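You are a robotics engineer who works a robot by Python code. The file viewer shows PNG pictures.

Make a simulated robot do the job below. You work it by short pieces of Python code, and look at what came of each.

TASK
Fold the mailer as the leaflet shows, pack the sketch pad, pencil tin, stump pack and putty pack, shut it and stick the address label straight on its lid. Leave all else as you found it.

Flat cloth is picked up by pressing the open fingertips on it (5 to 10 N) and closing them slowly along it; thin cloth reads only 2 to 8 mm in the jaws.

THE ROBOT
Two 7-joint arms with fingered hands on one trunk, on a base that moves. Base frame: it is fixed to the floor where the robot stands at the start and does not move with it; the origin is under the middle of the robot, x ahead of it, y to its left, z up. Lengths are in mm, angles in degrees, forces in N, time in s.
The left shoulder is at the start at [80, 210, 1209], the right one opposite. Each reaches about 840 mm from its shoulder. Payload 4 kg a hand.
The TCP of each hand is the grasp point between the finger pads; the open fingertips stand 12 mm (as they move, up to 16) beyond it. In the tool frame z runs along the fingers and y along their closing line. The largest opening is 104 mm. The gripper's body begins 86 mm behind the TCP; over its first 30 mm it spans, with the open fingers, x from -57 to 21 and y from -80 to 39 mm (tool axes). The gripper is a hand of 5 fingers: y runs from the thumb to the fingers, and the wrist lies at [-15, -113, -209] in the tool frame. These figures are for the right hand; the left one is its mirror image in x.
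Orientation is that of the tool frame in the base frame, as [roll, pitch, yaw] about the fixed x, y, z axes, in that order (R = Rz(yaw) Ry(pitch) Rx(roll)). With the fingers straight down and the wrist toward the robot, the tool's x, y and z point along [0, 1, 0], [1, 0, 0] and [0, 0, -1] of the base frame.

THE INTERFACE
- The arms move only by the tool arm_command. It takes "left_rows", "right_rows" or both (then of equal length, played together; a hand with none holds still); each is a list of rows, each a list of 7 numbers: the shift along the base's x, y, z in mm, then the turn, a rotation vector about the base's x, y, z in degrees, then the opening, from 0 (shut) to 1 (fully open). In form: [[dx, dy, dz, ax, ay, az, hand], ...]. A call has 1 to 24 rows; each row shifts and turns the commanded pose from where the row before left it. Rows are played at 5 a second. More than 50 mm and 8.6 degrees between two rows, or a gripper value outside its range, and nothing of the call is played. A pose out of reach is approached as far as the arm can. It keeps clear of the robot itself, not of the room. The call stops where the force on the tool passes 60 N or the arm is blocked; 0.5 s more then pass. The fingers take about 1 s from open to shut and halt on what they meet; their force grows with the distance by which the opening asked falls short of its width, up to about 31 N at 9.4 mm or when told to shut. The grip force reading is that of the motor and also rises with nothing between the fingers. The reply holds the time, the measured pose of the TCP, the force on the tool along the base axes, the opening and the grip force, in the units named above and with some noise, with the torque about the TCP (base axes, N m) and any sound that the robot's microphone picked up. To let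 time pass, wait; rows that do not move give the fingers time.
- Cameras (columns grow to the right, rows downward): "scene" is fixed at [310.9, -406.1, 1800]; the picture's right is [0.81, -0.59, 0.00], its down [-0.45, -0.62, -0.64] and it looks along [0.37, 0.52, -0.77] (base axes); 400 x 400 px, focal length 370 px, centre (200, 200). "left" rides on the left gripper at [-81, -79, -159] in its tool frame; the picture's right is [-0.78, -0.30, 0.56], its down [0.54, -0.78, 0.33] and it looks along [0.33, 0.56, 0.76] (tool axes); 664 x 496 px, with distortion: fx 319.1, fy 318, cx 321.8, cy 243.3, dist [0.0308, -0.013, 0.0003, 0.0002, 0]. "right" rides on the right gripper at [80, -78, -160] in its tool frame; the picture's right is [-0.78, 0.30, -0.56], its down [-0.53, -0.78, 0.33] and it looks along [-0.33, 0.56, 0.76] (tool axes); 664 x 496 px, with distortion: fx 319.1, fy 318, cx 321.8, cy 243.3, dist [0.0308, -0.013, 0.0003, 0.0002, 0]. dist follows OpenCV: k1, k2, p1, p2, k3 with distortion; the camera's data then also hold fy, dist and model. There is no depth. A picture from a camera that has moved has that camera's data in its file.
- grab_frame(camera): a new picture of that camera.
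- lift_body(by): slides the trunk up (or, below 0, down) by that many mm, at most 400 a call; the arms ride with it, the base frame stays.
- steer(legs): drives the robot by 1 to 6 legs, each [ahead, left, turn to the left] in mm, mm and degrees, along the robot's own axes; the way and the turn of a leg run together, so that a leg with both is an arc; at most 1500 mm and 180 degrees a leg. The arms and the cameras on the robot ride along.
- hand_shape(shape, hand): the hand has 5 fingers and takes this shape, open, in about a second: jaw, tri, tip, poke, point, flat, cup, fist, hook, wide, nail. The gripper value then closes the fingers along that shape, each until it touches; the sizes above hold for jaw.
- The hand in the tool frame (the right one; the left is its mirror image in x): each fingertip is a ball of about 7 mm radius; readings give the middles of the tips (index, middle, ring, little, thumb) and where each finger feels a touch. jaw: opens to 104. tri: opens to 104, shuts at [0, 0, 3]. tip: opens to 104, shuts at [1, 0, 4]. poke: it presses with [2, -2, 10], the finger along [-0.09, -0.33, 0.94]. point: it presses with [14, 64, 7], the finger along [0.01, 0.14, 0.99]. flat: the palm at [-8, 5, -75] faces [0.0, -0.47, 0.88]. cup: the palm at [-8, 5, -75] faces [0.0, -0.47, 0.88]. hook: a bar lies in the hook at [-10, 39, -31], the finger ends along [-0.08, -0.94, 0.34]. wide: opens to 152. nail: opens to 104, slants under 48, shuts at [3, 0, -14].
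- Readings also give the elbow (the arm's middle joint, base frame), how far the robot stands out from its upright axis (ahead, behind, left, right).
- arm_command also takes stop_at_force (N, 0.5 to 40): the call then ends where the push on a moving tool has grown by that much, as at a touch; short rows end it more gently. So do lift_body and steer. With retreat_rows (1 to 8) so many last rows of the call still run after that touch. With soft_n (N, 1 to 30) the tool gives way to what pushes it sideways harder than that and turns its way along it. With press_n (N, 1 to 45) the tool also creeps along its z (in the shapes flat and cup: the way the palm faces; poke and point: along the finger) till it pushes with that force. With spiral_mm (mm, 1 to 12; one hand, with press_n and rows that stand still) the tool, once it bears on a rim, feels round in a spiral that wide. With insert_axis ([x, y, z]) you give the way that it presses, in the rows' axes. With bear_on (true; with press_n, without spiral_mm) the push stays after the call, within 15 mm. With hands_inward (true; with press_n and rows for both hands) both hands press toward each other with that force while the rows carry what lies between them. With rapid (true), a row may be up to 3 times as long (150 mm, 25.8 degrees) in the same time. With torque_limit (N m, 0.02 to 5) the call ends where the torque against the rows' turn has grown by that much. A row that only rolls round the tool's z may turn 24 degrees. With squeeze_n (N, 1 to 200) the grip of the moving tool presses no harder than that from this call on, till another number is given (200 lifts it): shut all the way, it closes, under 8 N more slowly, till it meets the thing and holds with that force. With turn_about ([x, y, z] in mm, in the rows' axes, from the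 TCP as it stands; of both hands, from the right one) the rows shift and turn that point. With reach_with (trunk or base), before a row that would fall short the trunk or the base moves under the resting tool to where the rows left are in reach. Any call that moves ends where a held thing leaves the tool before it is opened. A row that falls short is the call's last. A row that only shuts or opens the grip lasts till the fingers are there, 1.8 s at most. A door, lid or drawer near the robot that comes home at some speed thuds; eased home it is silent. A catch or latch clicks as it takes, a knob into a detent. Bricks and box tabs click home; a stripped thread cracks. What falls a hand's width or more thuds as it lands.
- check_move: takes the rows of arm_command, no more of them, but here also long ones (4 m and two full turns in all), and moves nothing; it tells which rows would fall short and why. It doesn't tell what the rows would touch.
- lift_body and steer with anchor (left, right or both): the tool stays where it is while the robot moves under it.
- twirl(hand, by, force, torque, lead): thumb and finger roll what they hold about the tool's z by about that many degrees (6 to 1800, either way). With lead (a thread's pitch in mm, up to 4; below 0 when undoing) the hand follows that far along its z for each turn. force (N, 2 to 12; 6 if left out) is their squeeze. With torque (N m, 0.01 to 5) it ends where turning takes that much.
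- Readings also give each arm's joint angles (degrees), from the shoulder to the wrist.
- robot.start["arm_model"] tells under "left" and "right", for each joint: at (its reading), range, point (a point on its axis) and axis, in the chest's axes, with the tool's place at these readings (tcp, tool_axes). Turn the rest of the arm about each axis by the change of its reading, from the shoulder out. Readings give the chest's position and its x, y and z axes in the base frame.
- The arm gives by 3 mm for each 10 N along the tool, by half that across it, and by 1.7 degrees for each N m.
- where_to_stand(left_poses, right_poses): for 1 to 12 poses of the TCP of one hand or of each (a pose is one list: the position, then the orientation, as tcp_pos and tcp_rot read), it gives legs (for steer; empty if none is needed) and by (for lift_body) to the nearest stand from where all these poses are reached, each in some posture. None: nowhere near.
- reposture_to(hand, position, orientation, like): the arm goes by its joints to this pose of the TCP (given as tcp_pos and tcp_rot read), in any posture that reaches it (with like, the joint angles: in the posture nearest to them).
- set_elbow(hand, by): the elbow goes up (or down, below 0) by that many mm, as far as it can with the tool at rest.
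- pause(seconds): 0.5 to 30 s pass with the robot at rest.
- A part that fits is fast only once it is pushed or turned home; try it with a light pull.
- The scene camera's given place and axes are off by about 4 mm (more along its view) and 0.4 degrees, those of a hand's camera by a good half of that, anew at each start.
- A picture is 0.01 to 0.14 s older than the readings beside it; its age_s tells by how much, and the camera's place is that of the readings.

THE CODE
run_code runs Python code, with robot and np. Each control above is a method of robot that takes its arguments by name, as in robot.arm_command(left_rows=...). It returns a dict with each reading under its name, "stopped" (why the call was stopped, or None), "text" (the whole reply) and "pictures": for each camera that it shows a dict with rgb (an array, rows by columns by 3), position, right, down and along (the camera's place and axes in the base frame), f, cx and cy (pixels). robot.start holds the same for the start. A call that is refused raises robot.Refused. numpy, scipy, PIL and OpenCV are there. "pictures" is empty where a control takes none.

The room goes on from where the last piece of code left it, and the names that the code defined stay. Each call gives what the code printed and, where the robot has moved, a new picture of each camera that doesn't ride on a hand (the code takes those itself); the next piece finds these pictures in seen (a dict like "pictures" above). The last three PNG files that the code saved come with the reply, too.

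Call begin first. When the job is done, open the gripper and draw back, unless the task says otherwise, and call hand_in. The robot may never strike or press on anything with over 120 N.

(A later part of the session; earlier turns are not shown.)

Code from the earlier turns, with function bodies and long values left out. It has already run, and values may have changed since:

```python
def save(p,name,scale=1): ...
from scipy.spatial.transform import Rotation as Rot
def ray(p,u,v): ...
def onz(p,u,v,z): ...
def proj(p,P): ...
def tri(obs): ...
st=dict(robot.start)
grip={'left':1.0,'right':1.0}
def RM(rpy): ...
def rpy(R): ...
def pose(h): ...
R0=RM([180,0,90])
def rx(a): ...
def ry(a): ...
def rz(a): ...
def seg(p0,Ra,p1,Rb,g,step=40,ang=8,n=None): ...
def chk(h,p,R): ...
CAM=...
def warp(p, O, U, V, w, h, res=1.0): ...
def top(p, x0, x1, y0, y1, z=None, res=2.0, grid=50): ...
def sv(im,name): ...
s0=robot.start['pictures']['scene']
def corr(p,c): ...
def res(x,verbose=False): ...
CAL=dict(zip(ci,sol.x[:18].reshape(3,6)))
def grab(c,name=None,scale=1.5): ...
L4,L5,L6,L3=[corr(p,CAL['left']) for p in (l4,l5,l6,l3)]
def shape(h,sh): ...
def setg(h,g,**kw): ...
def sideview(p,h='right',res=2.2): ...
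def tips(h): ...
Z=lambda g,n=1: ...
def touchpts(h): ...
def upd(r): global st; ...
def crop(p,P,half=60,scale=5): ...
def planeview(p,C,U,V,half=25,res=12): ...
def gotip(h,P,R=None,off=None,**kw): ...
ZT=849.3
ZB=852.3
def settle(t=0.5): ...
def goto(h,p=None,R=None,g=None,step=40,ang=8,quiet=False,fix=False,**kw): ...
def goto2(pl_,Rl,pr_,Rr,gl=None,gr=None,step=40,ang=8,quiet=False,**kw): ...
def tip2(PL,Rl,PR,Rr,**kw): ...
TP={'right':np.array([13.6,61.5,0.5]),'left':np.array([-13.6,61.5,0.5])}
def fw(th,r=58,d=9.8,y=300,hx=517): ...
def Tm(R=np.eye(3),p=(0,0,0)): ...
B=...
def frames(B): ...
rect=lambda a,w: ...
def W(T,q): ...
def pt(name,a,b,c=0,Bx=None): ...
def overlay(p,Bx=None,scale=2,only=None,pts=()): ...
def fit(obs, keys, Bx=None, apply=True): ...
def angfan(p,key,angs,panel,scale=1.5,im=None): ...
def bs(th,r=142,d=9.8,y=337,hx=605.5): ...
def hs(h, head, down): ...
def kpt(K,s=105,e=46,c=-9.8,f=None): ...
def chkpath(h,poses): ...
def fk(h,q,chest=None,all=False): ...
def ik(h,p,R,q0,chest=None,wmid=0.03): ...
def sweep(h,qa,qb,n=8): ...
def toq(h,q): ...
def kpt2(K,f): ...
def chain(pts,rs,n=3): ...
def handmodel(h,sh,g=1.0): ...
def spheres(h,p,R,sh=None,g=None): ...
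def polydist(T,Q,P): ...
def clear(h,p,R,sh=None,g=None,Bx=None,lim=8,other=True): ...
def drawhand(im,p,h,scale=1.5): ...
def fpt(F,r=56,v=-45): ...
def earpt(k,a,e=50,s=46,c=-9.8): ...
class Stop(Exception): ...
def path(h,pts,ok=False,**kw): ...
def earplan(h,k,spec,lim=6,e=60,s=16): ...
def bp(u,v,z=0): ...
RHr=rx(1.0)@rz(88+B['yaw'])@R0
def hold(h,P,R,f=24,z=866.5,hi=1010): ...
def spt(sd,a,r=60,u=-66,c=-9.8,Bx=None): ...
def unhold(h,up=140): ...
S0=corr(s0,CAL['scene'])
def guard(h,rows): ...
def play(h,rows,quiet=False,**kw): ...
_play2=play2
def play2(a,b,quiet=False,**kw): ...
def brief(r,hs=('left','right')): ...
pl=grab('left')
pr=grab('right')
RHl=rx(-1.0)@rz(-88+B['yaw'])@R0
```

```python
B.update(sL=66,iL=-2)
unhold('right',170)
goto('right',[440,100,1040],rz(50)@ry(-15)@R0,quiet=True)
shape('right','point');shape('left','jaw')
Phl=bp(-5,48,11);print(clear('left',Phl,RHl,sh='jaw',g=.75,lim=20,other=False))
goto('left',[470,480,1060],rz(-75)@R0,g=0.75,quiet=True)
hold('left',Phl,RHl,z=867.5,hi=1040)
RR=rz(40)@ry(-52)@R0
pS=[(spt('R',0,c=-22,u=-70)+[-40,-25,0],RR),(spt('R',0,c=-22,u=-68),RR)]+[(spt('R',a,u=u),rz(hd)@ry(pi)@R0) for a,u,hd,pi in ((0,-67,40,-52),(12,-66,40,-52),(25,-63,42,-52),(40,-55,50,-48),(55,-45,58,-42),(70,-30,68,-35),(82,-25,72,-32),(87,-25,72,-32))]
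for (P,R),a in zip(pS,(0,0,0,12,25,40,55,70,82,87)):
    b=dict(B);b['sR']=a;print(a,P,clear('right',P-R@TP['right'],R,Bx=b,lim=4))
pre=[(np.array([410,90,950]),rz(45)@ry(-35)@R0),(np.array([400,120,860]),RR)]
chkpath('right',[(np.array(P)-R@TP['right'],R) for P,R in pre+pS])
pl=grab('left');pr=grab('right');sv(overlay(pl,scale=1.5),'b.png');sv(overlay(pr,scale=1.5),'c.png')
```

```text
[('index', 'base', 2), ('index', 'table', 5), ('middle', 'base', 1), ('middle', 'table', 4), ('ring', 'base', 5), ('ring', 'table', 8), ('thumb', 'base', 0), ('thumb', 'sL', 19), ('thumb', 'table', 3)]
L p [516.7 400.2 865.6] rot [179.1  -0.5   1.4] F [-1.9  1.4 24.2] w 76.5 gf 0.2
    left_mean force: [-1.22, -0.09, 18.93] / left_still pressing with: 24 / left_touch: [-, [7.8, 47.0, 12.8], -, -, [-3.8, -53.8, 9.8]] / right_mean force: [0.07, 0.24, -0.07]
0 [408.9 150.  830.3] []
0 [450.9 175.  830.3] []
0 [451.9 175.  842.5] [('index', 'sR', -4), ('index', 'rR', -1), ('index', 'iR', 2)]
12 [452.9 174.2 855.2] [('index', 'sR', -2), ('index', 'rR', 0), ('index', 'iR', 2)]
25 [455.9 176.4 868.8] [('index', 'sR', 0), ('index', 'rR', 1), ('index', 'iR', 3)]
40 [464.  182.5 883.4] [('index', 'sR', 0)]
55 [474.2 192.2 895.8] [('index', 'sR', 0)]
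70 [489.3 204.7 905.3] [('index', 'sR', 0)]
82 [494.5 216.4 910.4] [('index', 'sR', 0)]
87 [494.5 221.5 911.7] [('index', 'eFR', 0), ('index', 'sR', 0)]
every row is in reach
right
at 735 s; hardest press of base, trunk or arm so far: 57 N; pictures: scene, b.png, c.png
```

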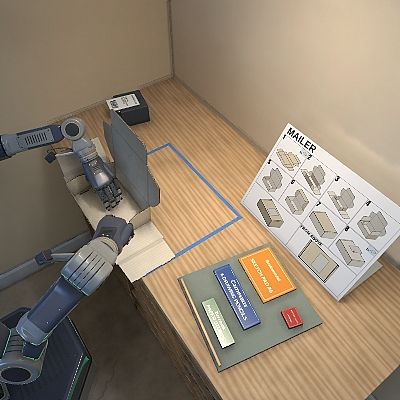

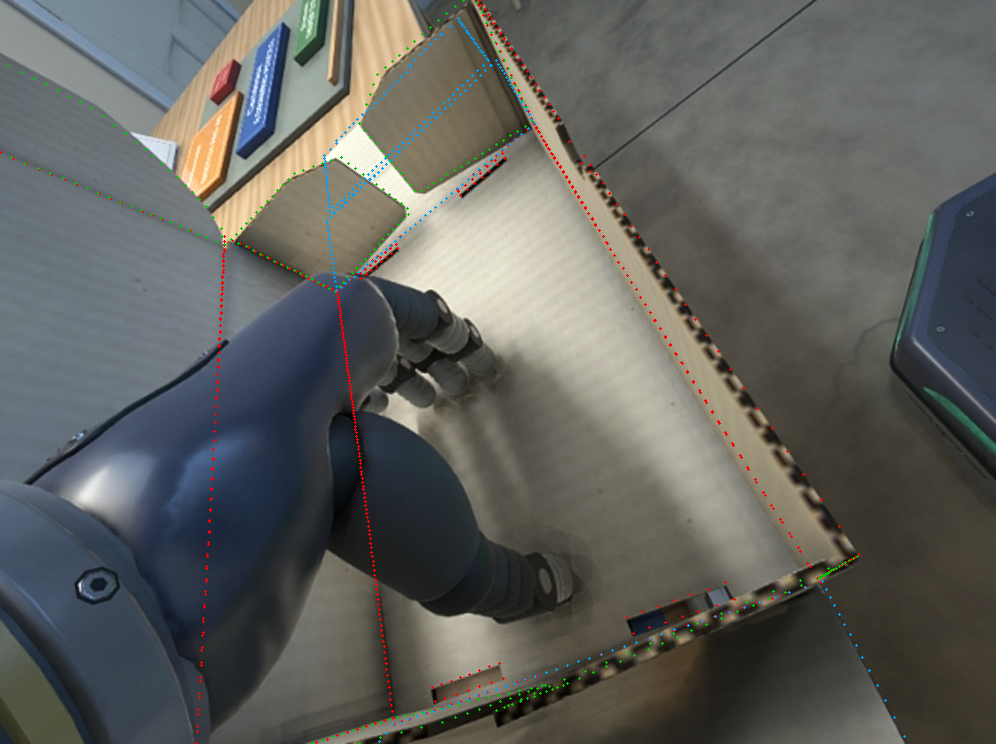

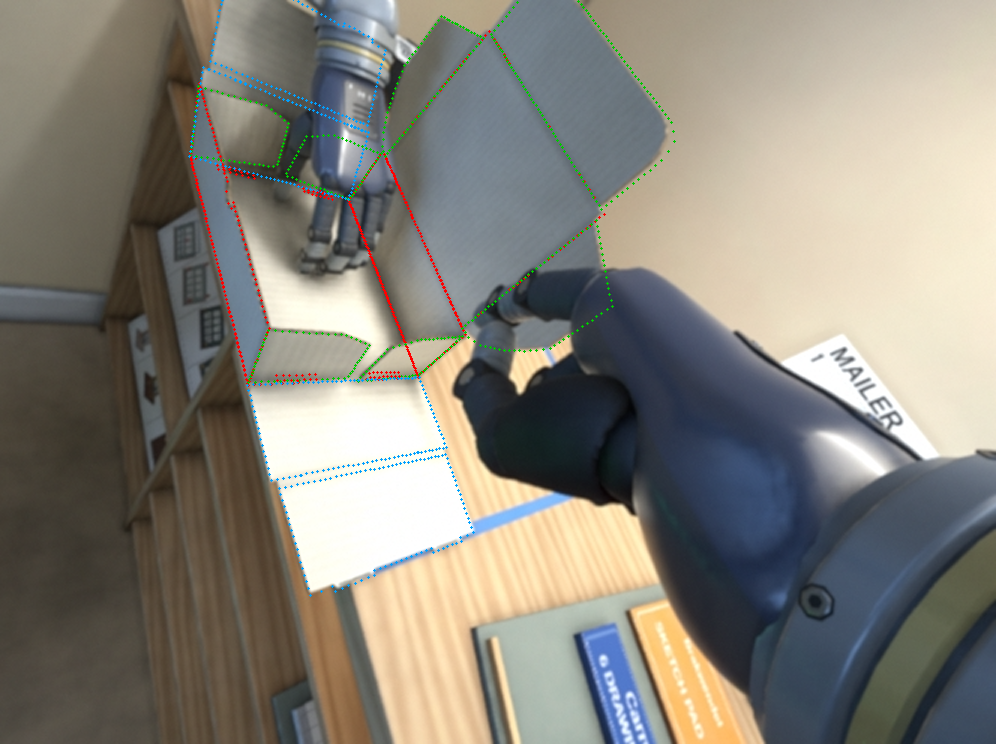

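```python
B.update(eFR=82,eKR=82)
path('right',[p for p,R in pre],R=[R for p,R in pre],step=25,quiet=True);settle();print(st['right_joint angles'])
path('right',[pS[0][0]],R=RR,step=15,quiet=True)
path('right',[pS[1][0]],R=RR,step=6,quiet=True,stop_at_force=3);settle();print(st['right_joint angles'])
path('right',[p for p,R in pS[2:7]],R=[R for p,R in pS[2:7]],step=6,stop_at_force=7);settle(0.6);print(tips('right')[0],touchpts('right'),st['right_mean force'],st['right_joint angles'])
for P,R in pS[7:]:
    r_=path('right',[P],R=R,step=5,stop_at_force=5,ok=True,quiet=True);settle(0.6);print(tips('right')[0],touchpts('right'),st['right_mean force'])
    if r_['stopped']:break
B.update(sR=87,eFR=90,eKR=90)
pl=grab('left');pr=grab('right');sv(overlay(pl,scale=1.5),'b.png');sv(overlay(pr,scale=1.5),'c.png')
```

```text
[65.1, -1.6, -11.2, 70.1, 87.3, -93.4, -111.6]
[56.7, -0.1, -19.3, 63.5, 94.6, -78.4, -116.6]
R p [460.3 144.6 853.8] rot [137.9  -0.2 148. ] F [-0.3 -1.9 -1.1] w 96.2 gf 0.0
    left_still pressing with: 24 / left_touch: [-, [8.4, 47.0, 12.2], -, -, [-4.0, -53.4, 10.7]] / right_touch: [[18.9, 67.3, -3.2], -, -, -, -]
[472.7 191.  894.5] [(0, [469.2, 196.3, 901.8])] [-0.72, -1.1, -0.84] [53.7, 14.5, -28.5, 71.2, 86.5, -83.9, -94.7]
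[489.7 205.  906.5] [(0, [488.6, 213.6, 905.3])] [-0.77, -1.57, -0.61]
[495.3 217.6 913.2] [(0, [492.2, 225.0, 910.4])] [-0.77, -1.43, -0.42]
[494.9 222.6 912.7] [(0, [493.9, 230.9, 910.7])] [0.13, -1.32, -0.42]
at 757 s; hardest press of base, trunk or arm so far: 57 N; pictures: scene, b.png, c.png
```

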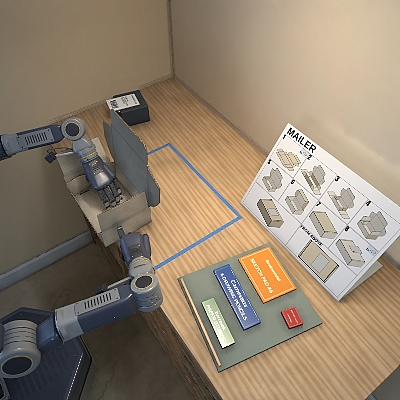

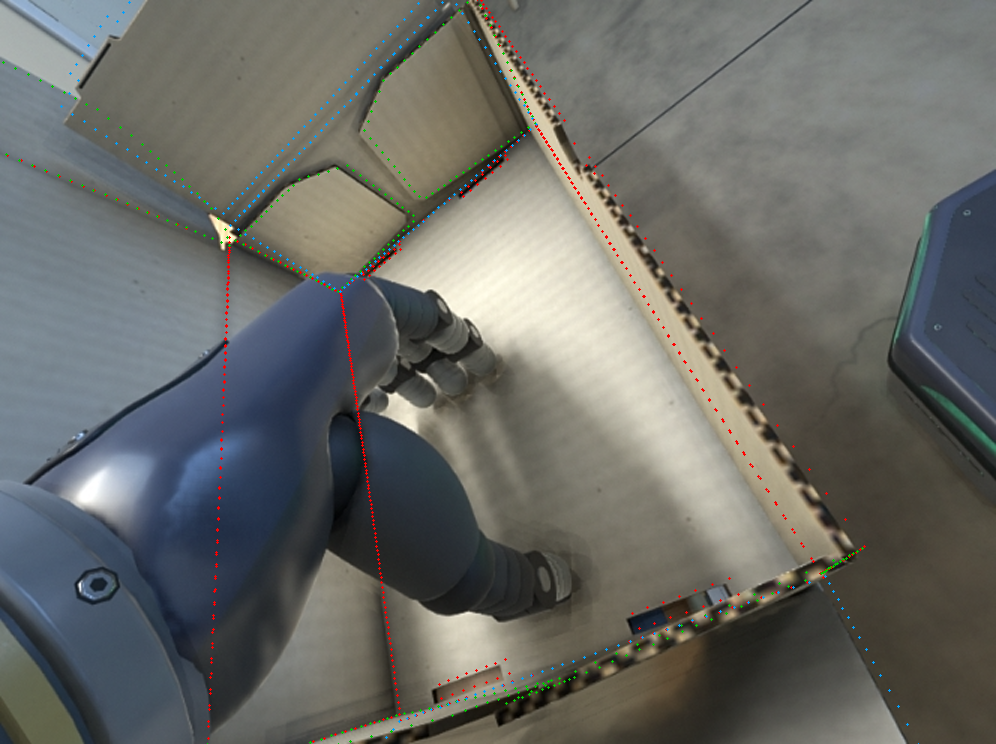

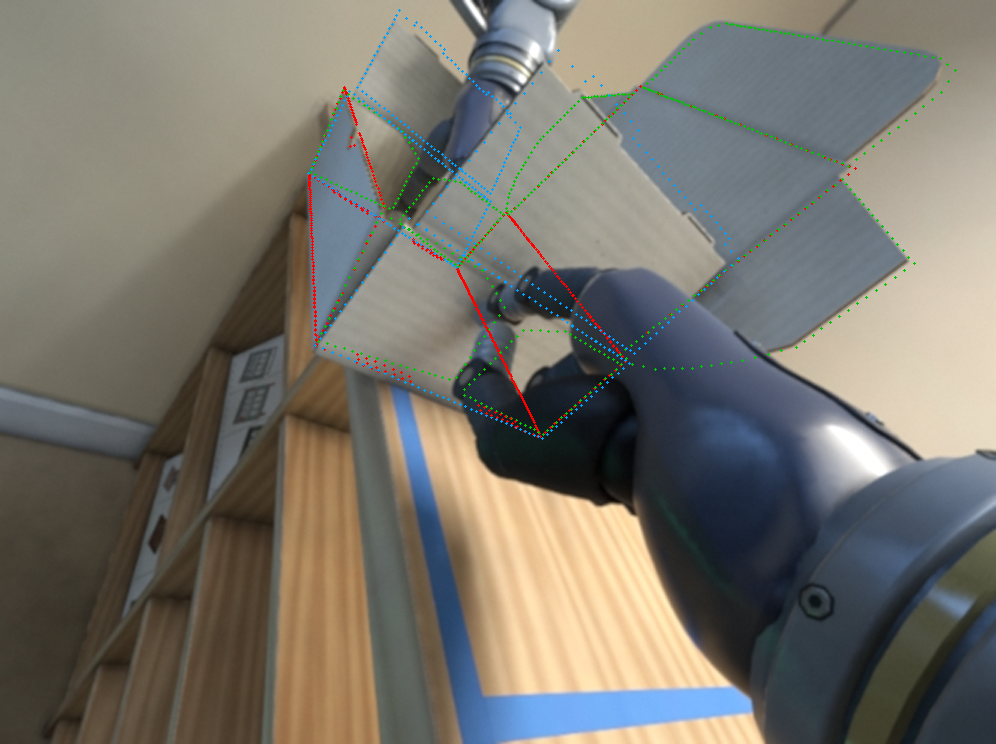

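```python
r_=play('right',[[0,1,0,0,0,0,1]]*5,stop_at_force=2.5);settle(0.6);print(tips('right')[0],touchpts('right'),st['right_mean force'])
path('right',[spt('R',a,u=-25) for a in (82,70,58,50)]+[[495,110,900],[495,90,980]],step=12,quiet=True)
B.update(sR=66,eFR=84,eKR=84)
shape('right','jaw')
def rollpose(sd,n,hh,g,pitch,u0=-5,V=122.):
    # middle fingertip centre at (n inboard of outer face, height hh)
    sg=1 if sd=='L' else -1
    R=rz(-90*sg+B['yaw'])@ry(pitch)@R0
    P=bp(u0,sg*(V-n),hh)
    return P-R@np.array([0,7+52*g,4.]),R
def arc(phi,r=52,off=11.5):
    t=np.radians(phi);return 5+r*np.sin(t)-off*np.cos(t),69+r*np.cos(t)+off*np.sin(t)
ROLL=[(-80,122,.56,-12),(-40,122,.56,-12)]+[arc(p)+(.56,-12) for p in (0,15,30,45,60,75)]+[arc(88)+(.52,-12),arc(100)+(.52,-11),arc(110)+(.48,-8),arc(120)+(.48,-6),arc(130)+(.44,-4),arc(140)+(.39,-2),arc(150)+(.33,0),arc(158)+(.28,0),arc(165)+(.225,0),arc(172)+(.17,0),arc(180)+(.10,0)]
PH=[0,0,0,15,30,45,60,75,88,100,110,120,130,140,150,158,165,172,180]
for k,ph in zip(ROLL,PH):
    p,R=rollpose('R',*k);b=dict(B);b.update(sR=90 if k[0]>-20 else 66,rR=ph/2,iR=ph/2,eFR=90,eKR=90,z=ZB-1)
    th=p+R@np.array([0,-(7+52*k[2]),2.5]);print(ph,np.round(k,2),p,'thumb',th,clear('right',p,R,g=k[2],Bx=b,lim=3))
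chkpath('right',[rollpose('R',*k) for k in ROLL])
```

```text
R p [492.7 169.  880.2] rot [148.   -0.1 162.2] F [ 0.1 -1.7  0. ] w 95.8 gf 0.0
    left_still pressing with: 24 / left_touch: [-, [8.3, 47.9, 11.3], -, -, [-4.0, -52.6, 10.1]] / right_touch: [[18.9, 67.6, 4.9], -, -, -, -] / stopped in row 4 (right hand): the force on the tool changed by as much as was asked; the commanded pose now lies on the row's line, as far along as the tool got
[495.1 223.5 913. ] [(0, [492.9, 231.3, 911.8])] [0.41, -1.96, 0.19]
0 [-80.  122.    0.6 -12. ] [513.1 115.  970.7] thumb [512.7  80.2 960.7] []
0 [-40.  122.    0.6 -12. ] [513.7 155.  970.7] thumb [513.2 120.2 960.7] []
0 [ -6.5 121.    0.6 -12. ] [514.1 188.5 969.7] thumb [513.7 153.7 959.7] [('index', 'iR', 0), ('middle', 'iR', -5), ('ring', 'iR', -3), ('little', 'iR', 2)]
15 [  7.3 122.2   0.6 -12. ] [514.3 202.3 970.9] thumb [513.8 167.5 961. ] [('index', 'iR', -2), ('middle', 'iR', -3), ('ring', 'iR', -2)]
30 [ 21.  119.8   0.6 -12. ] [514.5 216.  968.5] thumb [514.  181.2 958.5] [('index', 'iR', -4), ('middle', 'iR', -4), ('ring', 'iR', -2)]
45 [ 33.6 113.9   0.6 -12. ] [514.6 228.6 962.6] thumb [514.2 193.8 952.6] [('index', 'iR', -5), ('middle', 'iR', -6), ('ring', 'iR', -3)]
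60 [ 44.3 105.    0.6 -12. ] [514.8 239.3 953.7] thumb [514.3 204.5 943.7] [('index', 'iR', -6), ('middle', 'iR', -7), ('ring', 'iR', -4)]
75 [ 52.2  93.6   0.6 -12. ] [514.9 247.2 942.3] thumb [514.4 212.4 932.3] [('index', 'iR', -7), ('middle', 'iR', -7), ('ring', 'iR', -4)]
88 [ 56.6  82.3   0.5 -12. ] [515.  253.6 931.4] thumb [514.5 220.8 921.9] [('index', 'iR', -7), ('middle', 'iR', -7), ('ring', 'iR', -4), ('thumb', 'sR', 3)]
100 [ 58.2  71.3   0.5 -11. ] [515.  255.2 921. ] thumb [514.6 222.2 912.1] [('index', 'iR', -7), ('middle', 'iR', -7), ('ring', 'iR', -4), ('thumb', 'sR', 1)]
110 [57.8 62.   0.5 -8. ] [515.  256.7 913.8] thumb [514.6 225.4 906.9] [('index', 'iR', -7), ('middle', 'iR', -7), ('ring', 'iR', -4), ('thumb', 'eFR', 2), ('thumb', 'sR', -2)]
120 [55.8 53.   0.5 -6. ] [515.  254.7 905.9] thumb [514.6 223.2 900.1] [('index', 'iR', -7), ('middle', 'iR', -7), ('ring', 'iR', -4), ('thumb', 'eFR', 3), ('thumb', 'sR', 0)]
130 [52.2 44.4  0.4 -4. ] [515.  253.3 898.6] thumb [514.6 223.6 894. ] [('index', 'iR', -6), ('middle', 'iR', -7), ('ring', 'iR', -3), ('thumb', 'eFR', 2), ('thumb', 'sR', 0)]
140 [47.2 36.6  0.4 -2. ] [514.9 251.  891.9] thumb [514.6 223.8 888.5] [('index', 'iR', -6), ('middle', 'iR', -6), ('ring', 'iR', -3), ('thumb', 'eFR', 2), ('thumb', 'sR', 0)]
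150 [41.  29.7  0.3  0. ] [514.9 247.9 886. ] thumb [514.6 223.8 883.5] [('index', 'iR', -5), ('middle', 'iR', -6), ('ring', 'iR', -3), ('thumb', 'eFR', 1), ('thumb', 'sR', 0)]
158 [35.1 25.1  0.3  0. ] [514.8 244.7 881.4] thumb [514.6 223.2 878.9] [('index', 'iR', -5), ('middle', 'iR', -5), ('ring', 'iR', -2), ('little', 'iR', 3), ('thumb', 'eFR', 2), ('thumb', 'sR', 0)]
165 [29.6 21.8  0.2  0. ] [514.8 242.  878. ] thumb [514.6 223.3 875.5] [('index', 'iR', -4), ('middle', 'iR', -4), ('ring', 'iR', -2), ('little', 'iR', 1), ('thumb', 'eFR', 2), ('thumb', 'sR', 0)]
172 [23.6 19.1  0.2  0. ] [514.8 238.9 875.4] thumb [514.6 223.1 872.9] [('index', 'iR', -4), ('middle', 'iR', -4), ('ring', 'iR', -2), ('little', 'iR', -1), ('thumb', 'eFR', 2), ('thumb', 'sR', 1)]
180 [16.5 17.   0.1  0. ] [514.7 235.4 873.3] thumb [514.6 223.2 870.8] [('index', 'iR', -3), ('middle', 'iR', -3), ('ring', 'iR', -2), ('little', 'iR', -3), ('thumb', 'eFR', 2), ('thumb', 'sR', 0)]
every row is in reach
right
at 765 s; hardest press of base, trunk or arm so far: 57 N; pictures: scene
```

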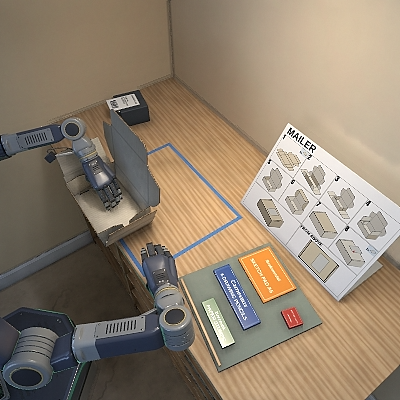

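```python
def run(h,lst,step=6,ok=False,**kw):
    settle();p0,Ra=pose(h);rows=[]
    for p,R,g in lst:
        rows+=seg(p0,Ra,p,R,g,step,5);p0,Ra=np.array(p,float),R
    r=play(h,rows,**kw)
    if r['stopped'] and not ok: raise Stop(r['stopped'][:90])
    return r
def RP(sd,i,**kw): return rollpose(sd,*ROLL[i],**kw)+(ROLL[i][2],)
def both(names=('b.png','c.png'),scale=1.5):
    global pl,pr
    settle();pl=grab('left');pr=grab('right');sv(overlay(pl,scale=scale),names[0]);sv(overlay(pr,scale=scale),names[1])
p,R,g=RP('R',0)
run('right',[(p+[0,-30,10],R,g),(p,R,g)],step=20,quiet=True)
run('right',[RP('R',i) for i in range(1,6)],step=6,stop_at_force=8);settle(0.6);print(touchpts('right'),st['right_mean force'])
run('right',[RP('R',i) for i in range(6,9)],step=6,stop_at_force=8);settle(0.6);print(touchpts('right'),st['right_mean force'],tips('right'))
B.update(sR=90,rR=44,iR=44,eFR=90,eKR=90);both()
```

```text
R p [514.9 228.9 962.4] rot [167.8   0.2 179.4] F [ 0.9 -2.6  1.1] w 57.4 gf 0.0
    left_still pressing with: 24 / left_touch: [-, [8.1, 46.5, 11.7], -, -, [-3.7, -53.2, 11.3]] / right_touch: [[10.1, 36.6, 12.4], [-8.8, 39.0, 11.3], -, -, -]
[(0, [505.3, 269.4, 959.0]), (1, [522.2, 268.2, 957.3])] [0.22, -2.33, 1.68]
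R p [514.1 254.4 933.2] rot [168.   -0.1 179.5] F [ 0.  -0.6  2.4] w 53.9 gf 0.1
    left_still pressing with: 24 / left_touch: [-, [8.0, 47.7, 12.0], -, -, [-3.4, -52.2, 10.6]] / right_touch: [-, [-9.7, 32.9, 11.7], -, -, -]
[(1, [524.2, 289.5, 928.3])] [0.47, -1.01, 1.74] [[507.1 289.3 936.2]
 [524.9 289.  936.5]
 [541.1 289.3 940. ]
 [556.6 288.5 952.8]
 [513.6 220.7 922.5]]
at 778 s; hardest press of base, trunk or arm so far: 57 N; pictures: scene, b.png, c.png
```

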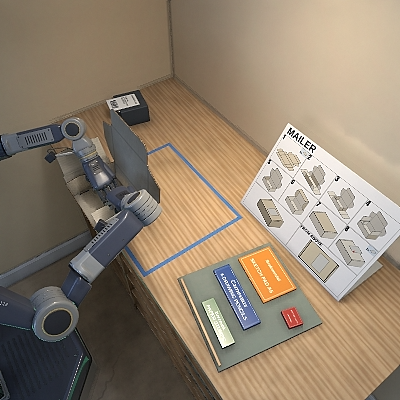

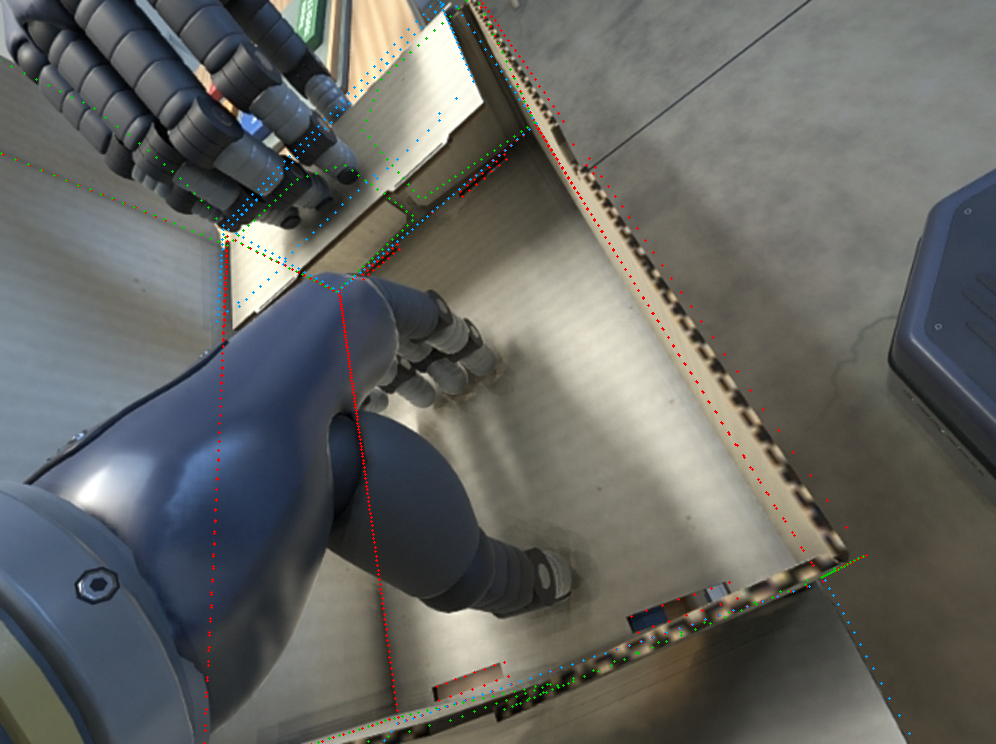

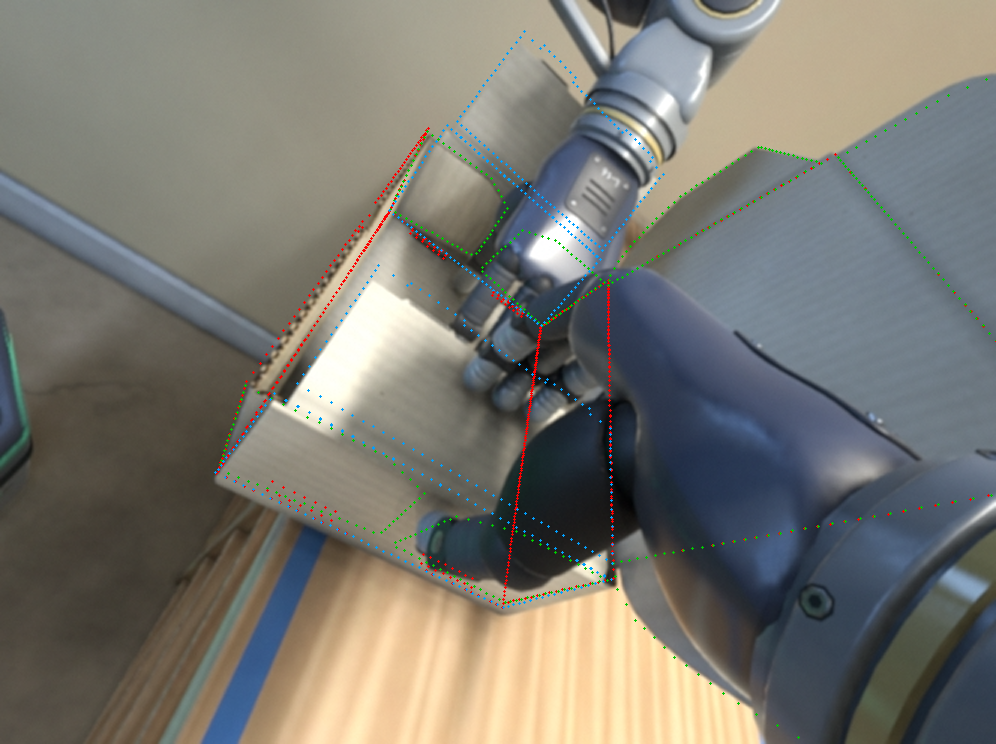

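```python
for idx in ((9,10),(11,12),(13,14)):
    run('right',[RP('R',i) for i in idx],step=4,stop_at_force=10,squeeze_n=15);settle(0.6);print(PH[idx[-1]],touchpts('right'),st['right_mean force'],tips('right')[[1,4]].ravel())
B.update(rR=75,iR=75);both()
```

```text
R p [513.6 257.2 912.5] rot [172.1   0.4 179. ] F [-0.4 -0.1  2.3] w 49.3 gf 0.0
    left_still pressing with: 24 / left_touch: [-, [7.8, 47.0, 12.4], -, -, [-4.2, -53.2, 9.7]] / right_touch: [-, [-11.1, 30.0, 12.3], -, -, -]
110 [(1, [525.1, 290.2, 905.1])] [0.13, 0.05, 1.6] [525.3 290.1 913.2 513.2 224.  904.3]
R p [514.5 253.1 898.7] rot [176.2  -0.3 179.2] F [-0.4  0.5  2.1] w 46.6 gf 0.1
    left_still pressing with: 24 / left_touch: [-, [8.0, 47.5, 11.7], -, -, [-4.0, -52.1, 10.8]] / right_touch: [[5.4, 25.3, 7.4], [-13.8, 29.0, 11.2], -, -, -]
130 [(1, [528.0, 282.7, 888.4])] [-0.28, 0.46, 2.43] [526.2 283.  896.2 514.1 222.5 892.7]
R p [515.4 247.4 886.4] rot [-179.9    0.1  179.2] F [-2.1 -3.6  3.4] w 35.0 gf 6.0
    left_still pressing with: 24 / left_touch: [-, [7.8, 47.1, 13.0], -, -, [-4.2, -53.3, 10.9]] / right_touch: [[5.8, 17.6, 5.7], [-10.8, 17.0, 6.1], -, -, [0.6, -16.3, 1.9]]
150 [(0, [511.7, 265.2, 879.4]), (1, [528.3, 265.4, 879.3]), (2, [544.8, 261.6, 882.8]), (4, [516.7, 230.1, 883.0])] [-0.81, -1.84, 3.37] [528.3 271.3 883.3 516.9 222.6 883.6]
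at 786 s; hardest press of base, trunk or arm so far: 57 N; pictures: scene, b.png, c.png
```

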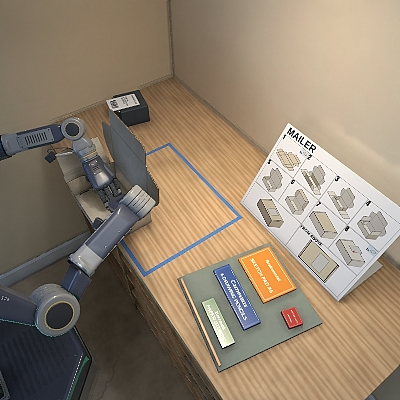

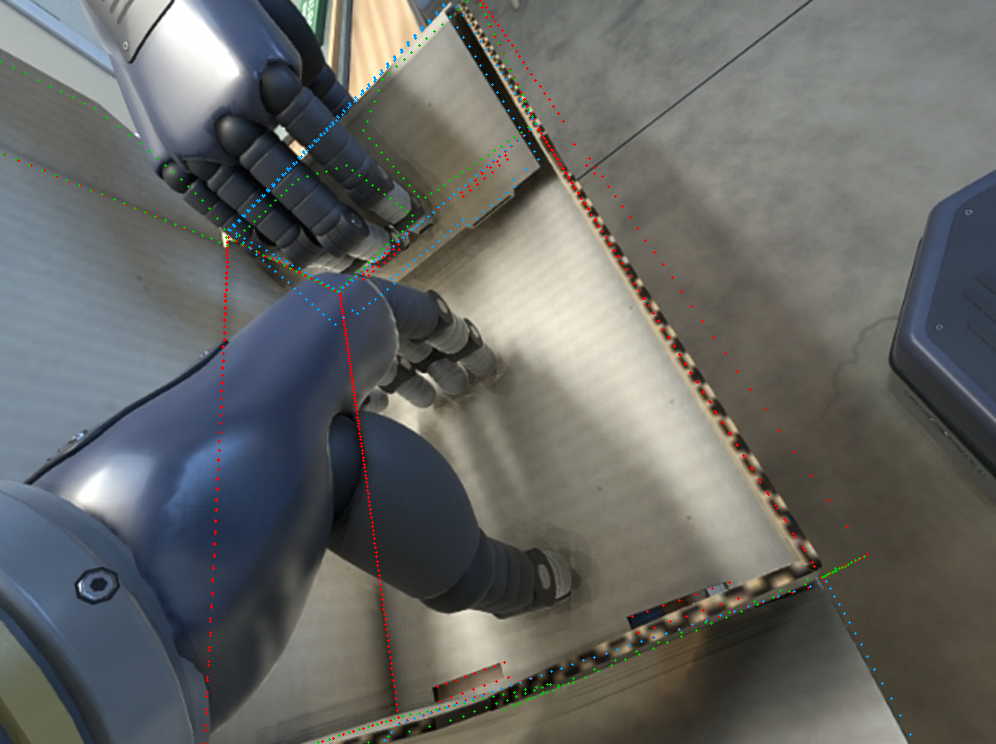

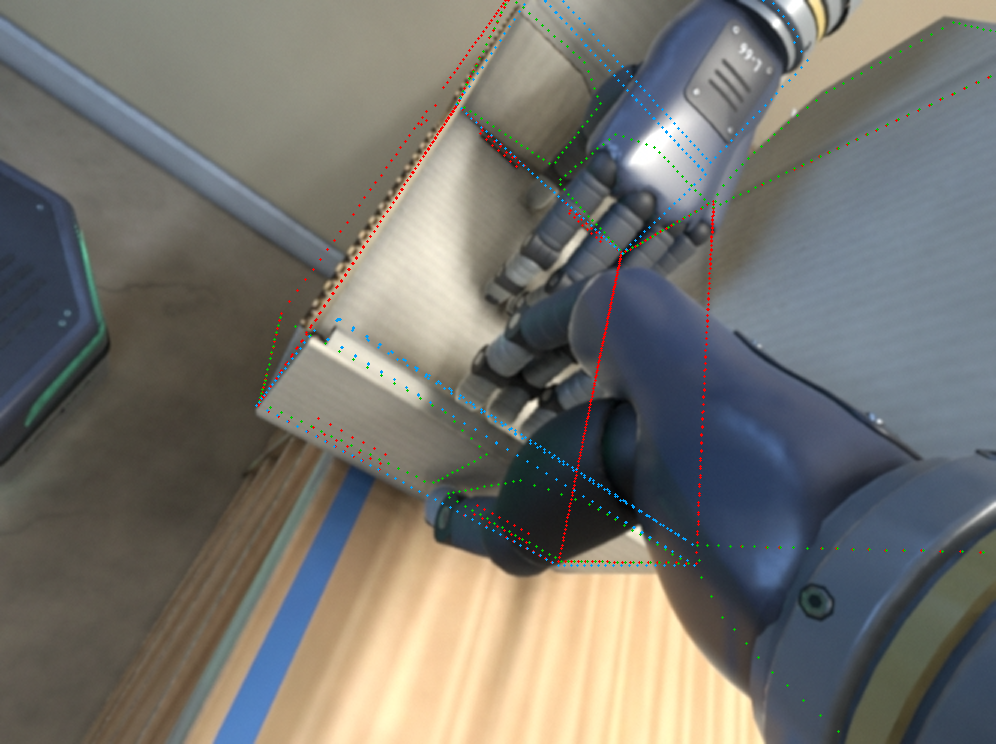

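```python
for i in (15,16,17,18):
    r_=run('right',[RP('R',i)],step=3,stop_at_force=12,squeeze_n=15);settle(0.6);print(PH[i],st['right_gripper_width'],st['right_gripper_force'],st['right_mean force'],tips('right')[[1,4]].ravel())
B.update(rR=90,iR=90,F=88);both()
```

```text
R p [515.9 243.  883.5] rot [-179.9    0.2  179.2] F [ 1.6 -5.   4.1] w 28.5 gf 4.7
    left_still pressing with: 24 / left_touch: [-, [8.1, 45.7, 12.5], -, -, [-4.3, -52.7, 10.5]] / right_touch: [[5.9, 13.8, 4.6], [-10.9, 13.5, 5.1], -, -, [1.2, -11.5, 2.3]]
158 29.2 0.7 [0.87, -1.06, 2.84] [526.7 265.6 877.6 514.3 223.5 879.3]
R p [513.9 242.5 878.2] rot [179.9   0.  179.3] F [-0.2 -1.1  5. ] w 25.8 gf 11.1
    left_still pressing with: 24 / left_touch: [-, [7.3, 45.7, 12.0], -, -, [-3.7, -52.8, 10.8]] / right_touch: [[6.1, 14.1, 5.3], [-11.4, 13.7, 4.6], [-26.7, 13.8, 2.0], -, [0.3, -11.8, 2.4]]
165 25.2 4.8 [-0.64, -0.37, 4.48] [524.8 262.5 876.  513.2 225.  876.6]
R p [513.7 242.5 877.7] rot [179.7   0.1 179.4] F [-1.7  3.9  7.2] w 24.3 gf 15.4
    left_still pressing with: 24 / left_touch: [-, [6.5, 46.5, 11.8], -, -, [-3.8, -52.5, 11.2]] / right_touch: [[5.6, 14.4, 5.0], [-11.2, 14.3, 5.0], [-26.9, 13.2, 1.2], -, [0.9, -11.1, 1.5]]
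172 24.2 14.9 [-2.48, 4.2, 7.71] [524.5 261.8 875.5 512.6 226.1 875.2]
R p [512.9 238.7 879.1] rot [179.6   0.3 179.5] F [-3.  10.5 13.3] w 23.1 gf 15.4
    left_still pressing with: 24 / left_touch: [-, [8.1, 48.3, 12.1], -, -, [-3.7, -51.0, 10.2]] / right_touch: [[6.2, 16.2, 4.9], [-10.9, 17.5, 5.8], [-26.5, 14.6, 2.3], [-43.6, 11.0, -10.8], [1.1, -8.3, 1.5]]
180 23.1 14.6 [-2.04, 11.58, 13.63] [523.8 259.8 875.6 512.3 224.9 876.5]
at 795 s; hardest press of base, trunk or arm so far: 57 N; pictures: scene, b.png, c.png
```

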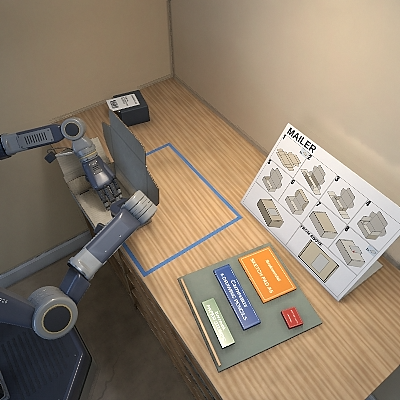

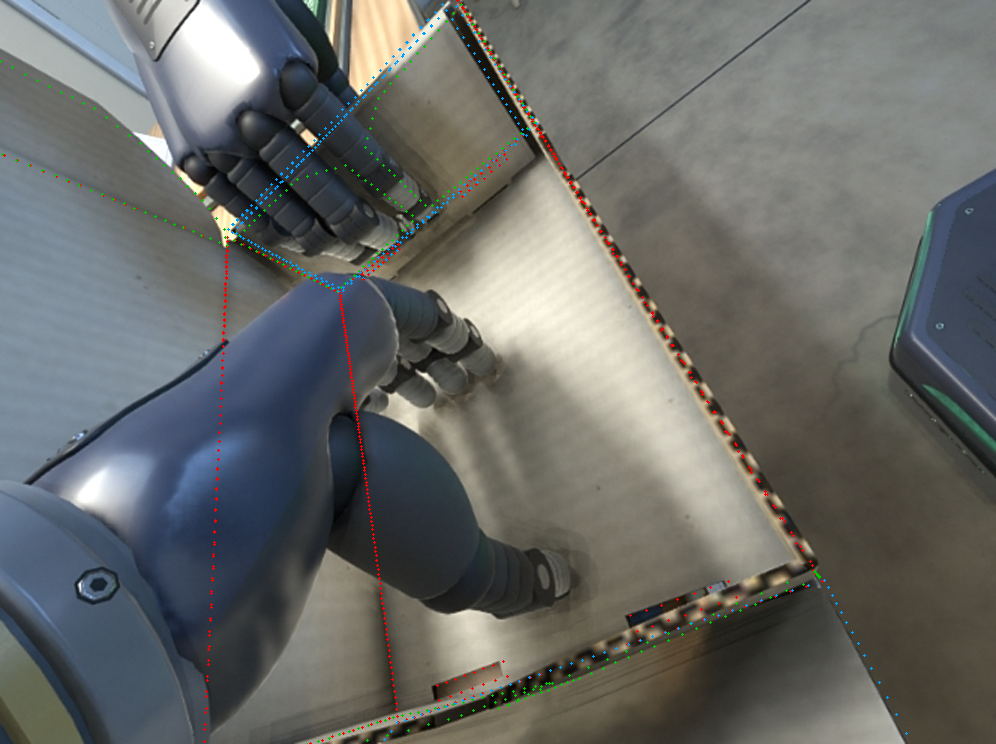

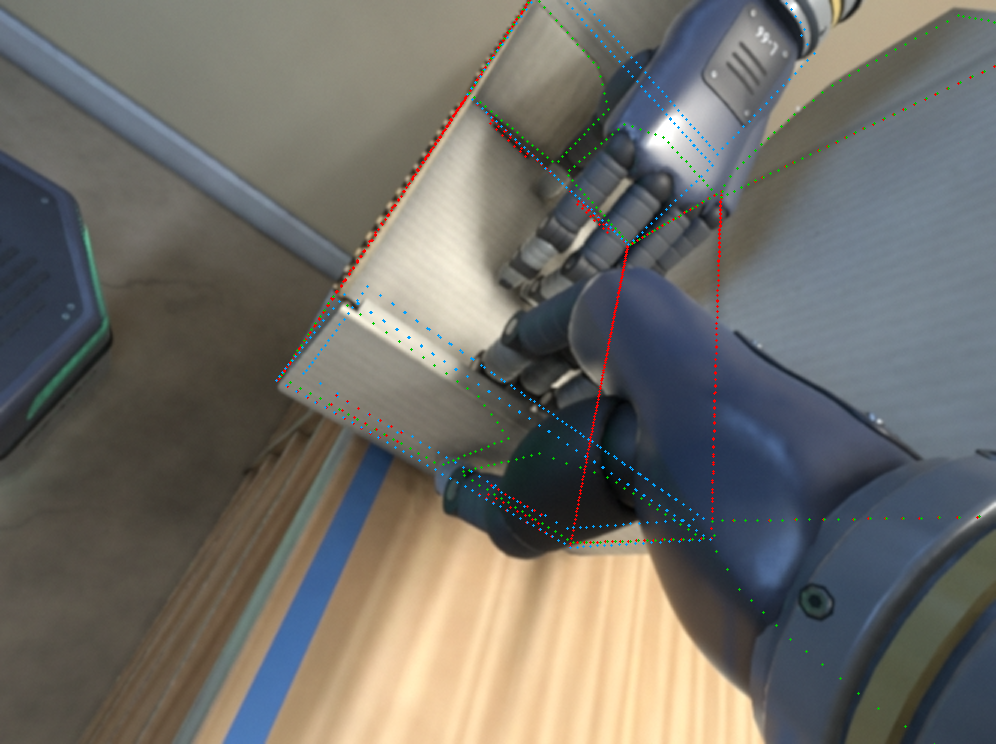

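```python
play('right',[[0,1,1.5,0,0,0,.1]]*3,squeeze_n=15);settle(0.6);print(st['right_mean force'],st['right_gripper_width'])
r_=play('right',Z(0,10),squeeze_n=200,soft_n=3);print(st['right_mean force'],st['right_gripper_width'],st['right_gripper_force'])
both()
```

```text
R p [513.  238.6 879.6] rot [179.8   0.1 179.4] F [-0.8  7.3  5.6] w 23.1 gf 15.1
    left_still pressing with: 24 / left_touch: [-, [6.8, 45.7, 12.2], -, -, [-3.7, -52.2, 10.8]] / right_touch: [[5.7, 17.1, 6.4], [-10.5, 16.7, 4.6], [-27.7, 15.5, 2.1], [-43.1, 12.3, -10.3], [1.1, -8.1, 1.6]]
[-0.88, 8.39, 6.6] 23.1
R p [513.8 235.7 876.6] rot [-179.3    0.   179.1] F [-1.3 -2.1  0.6] w 12.2 gf 30.9
    left_mean force: [-1.22, 1.77, 23.97] / left_still pressing with: 24 / left_touch: [-, [8.3, 46.1, 12.1], -, -, [-3.8, -52.0, 10.9]] / right_mean force: [-1.67, -1.49, 1.24] / right_touch: [[4.3, 7.9, 3.4], [-10.8, 7.2, 2.6], [-27.4, 7.1, -1.3], [-42.9, 7.0, -12.9], [0.1, -1.5, 0.3]] / heard: click, click
[-1.67, -1.49, 1.24] 12.2 30.9
at 799 s; hardest press of base, trunk or arm so far: 57 N; pictures: scene, b.png, c.png
```

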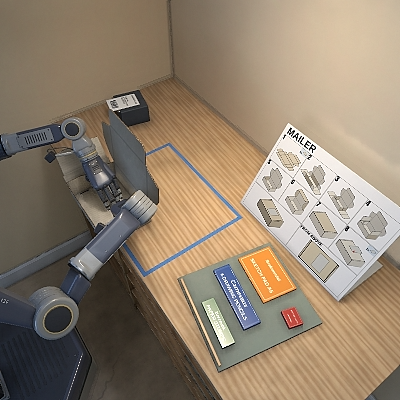

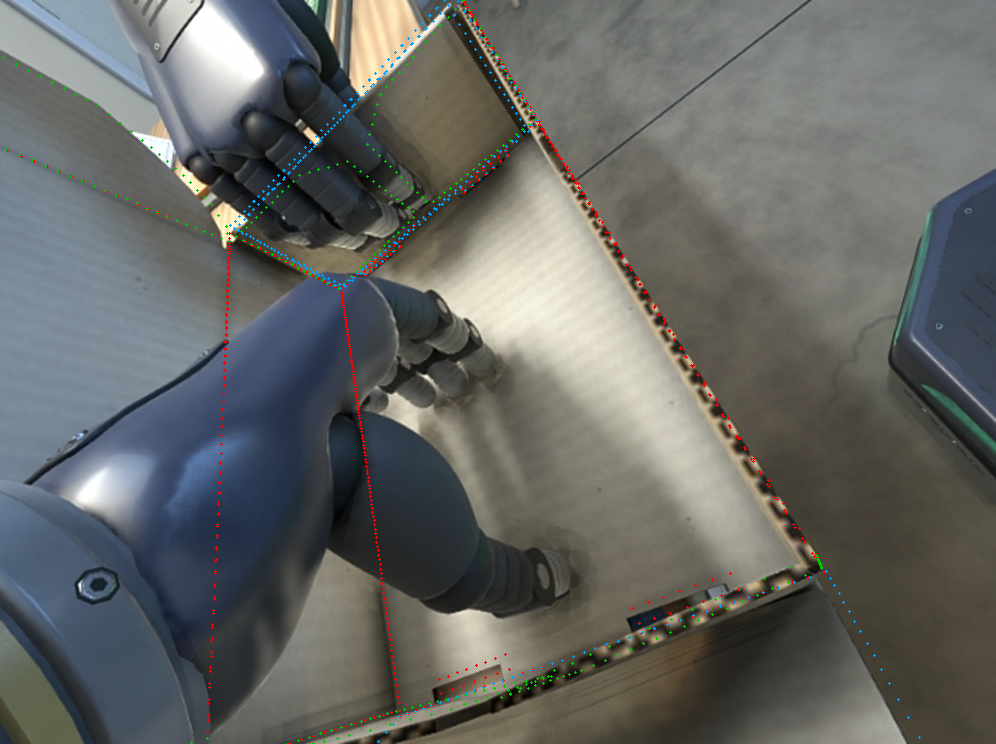

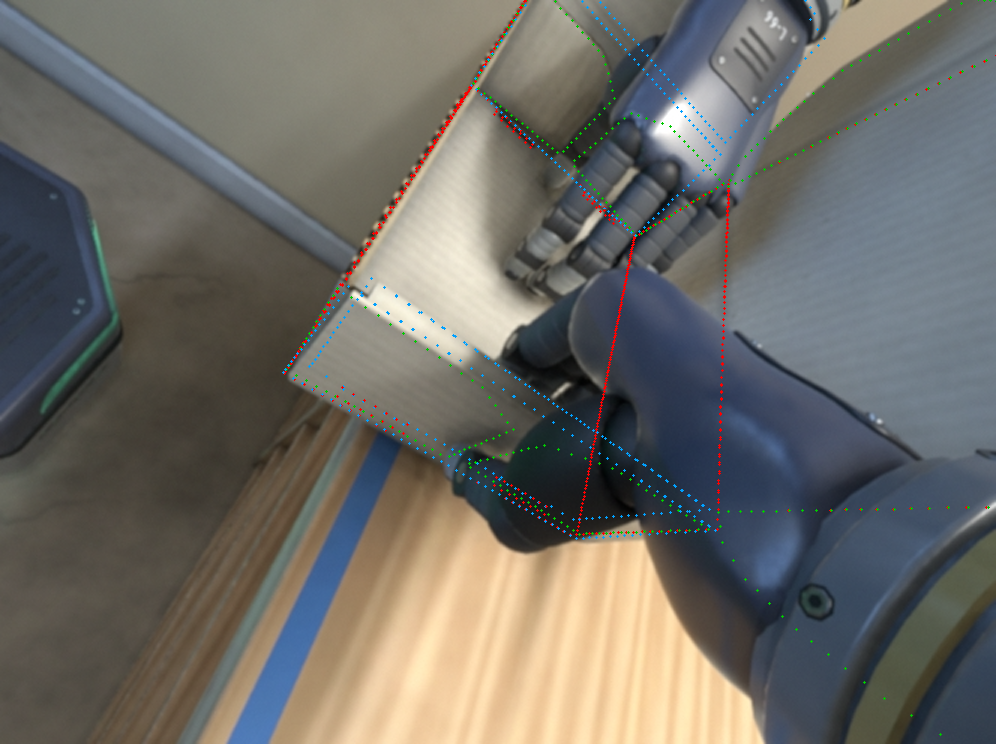

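```python
play('right',Z(.35,3),quiet=True)
play('right',[[0,0,15,0,0,0,.35]]*7,stop_at_force=5,quiet=True)
goto('right',[490,150,1000],rz(70)@R0,quiet=True)
both()
```

```text
at 809 s; hardest press of base, trunk or arm so far: 57 N; pictures: scene, b.png, c.png
```

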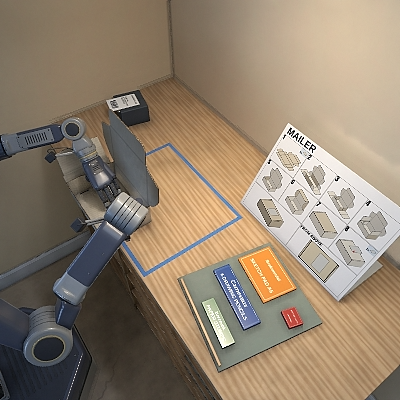

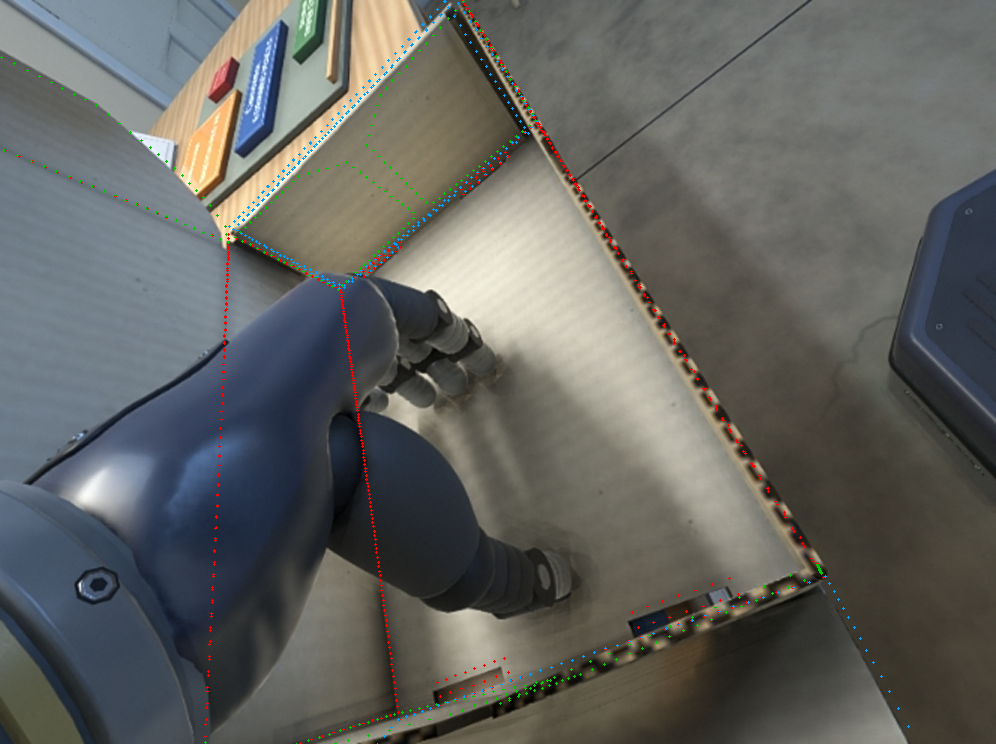

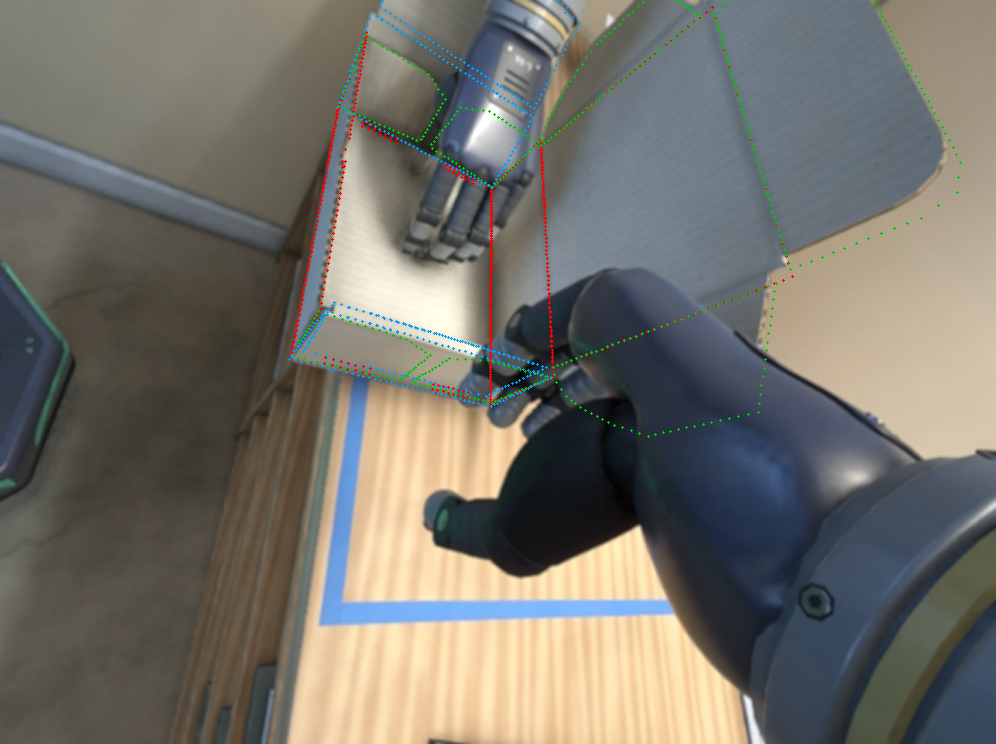

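```python
B.update(F=87,y=352.3)
unhold('left',180)
goto('left',[500,590,1045],rz(-85)@ry(-5)@R0,g=.56,quiet=True);settle();print(st['stands out'],st['left_joint angles'])
Phr=bp(-5,-40,11);print(clear('right',Phr,RHr,sh='jaw',g=.75,lim=15,other=False))
goto('right',[500,250,1010],RHr,g=.75,quiet=True)
hold('right',Phr,RHr,z=867.5,hi=1010)
chkpath('left',[rollpose('L',*k) for k in ROLL])
both()
```

```text
[583.0, 270.0, 473.0, 421.0] [44.3, 64.3, -43.7, 69.1, 88.0, -105.1, -66.5]
[('index', 'base', 2), ('index', 'table', 5), ('middle', 'base', 1), ('middle', 'table', 4), ('ring', 'base', 5), ('ring', 'table', 8), ('thumb', 'base', 0), ('thumb', 'table', 3)]
R p [517.7 312.6 863.5] rot [179.    0.3 177.3] F [-1.8 -2.3 25.4] w 78.9 gf 0.0
    left_mean force: [0.11, 0.06, 0.02] / right_mean force: [-1.07, -0.17, 19.69] / right_still pressing with: 24 / right_touch: [-, [-7.6, 46.7, 12.6], -, -, [4.4, -54.2, 9.8]]
every row is in reach
left
at 827 s; hardest press of base, trunk or arm so far: 57 N; pictures: scene, b.png, c.png
```

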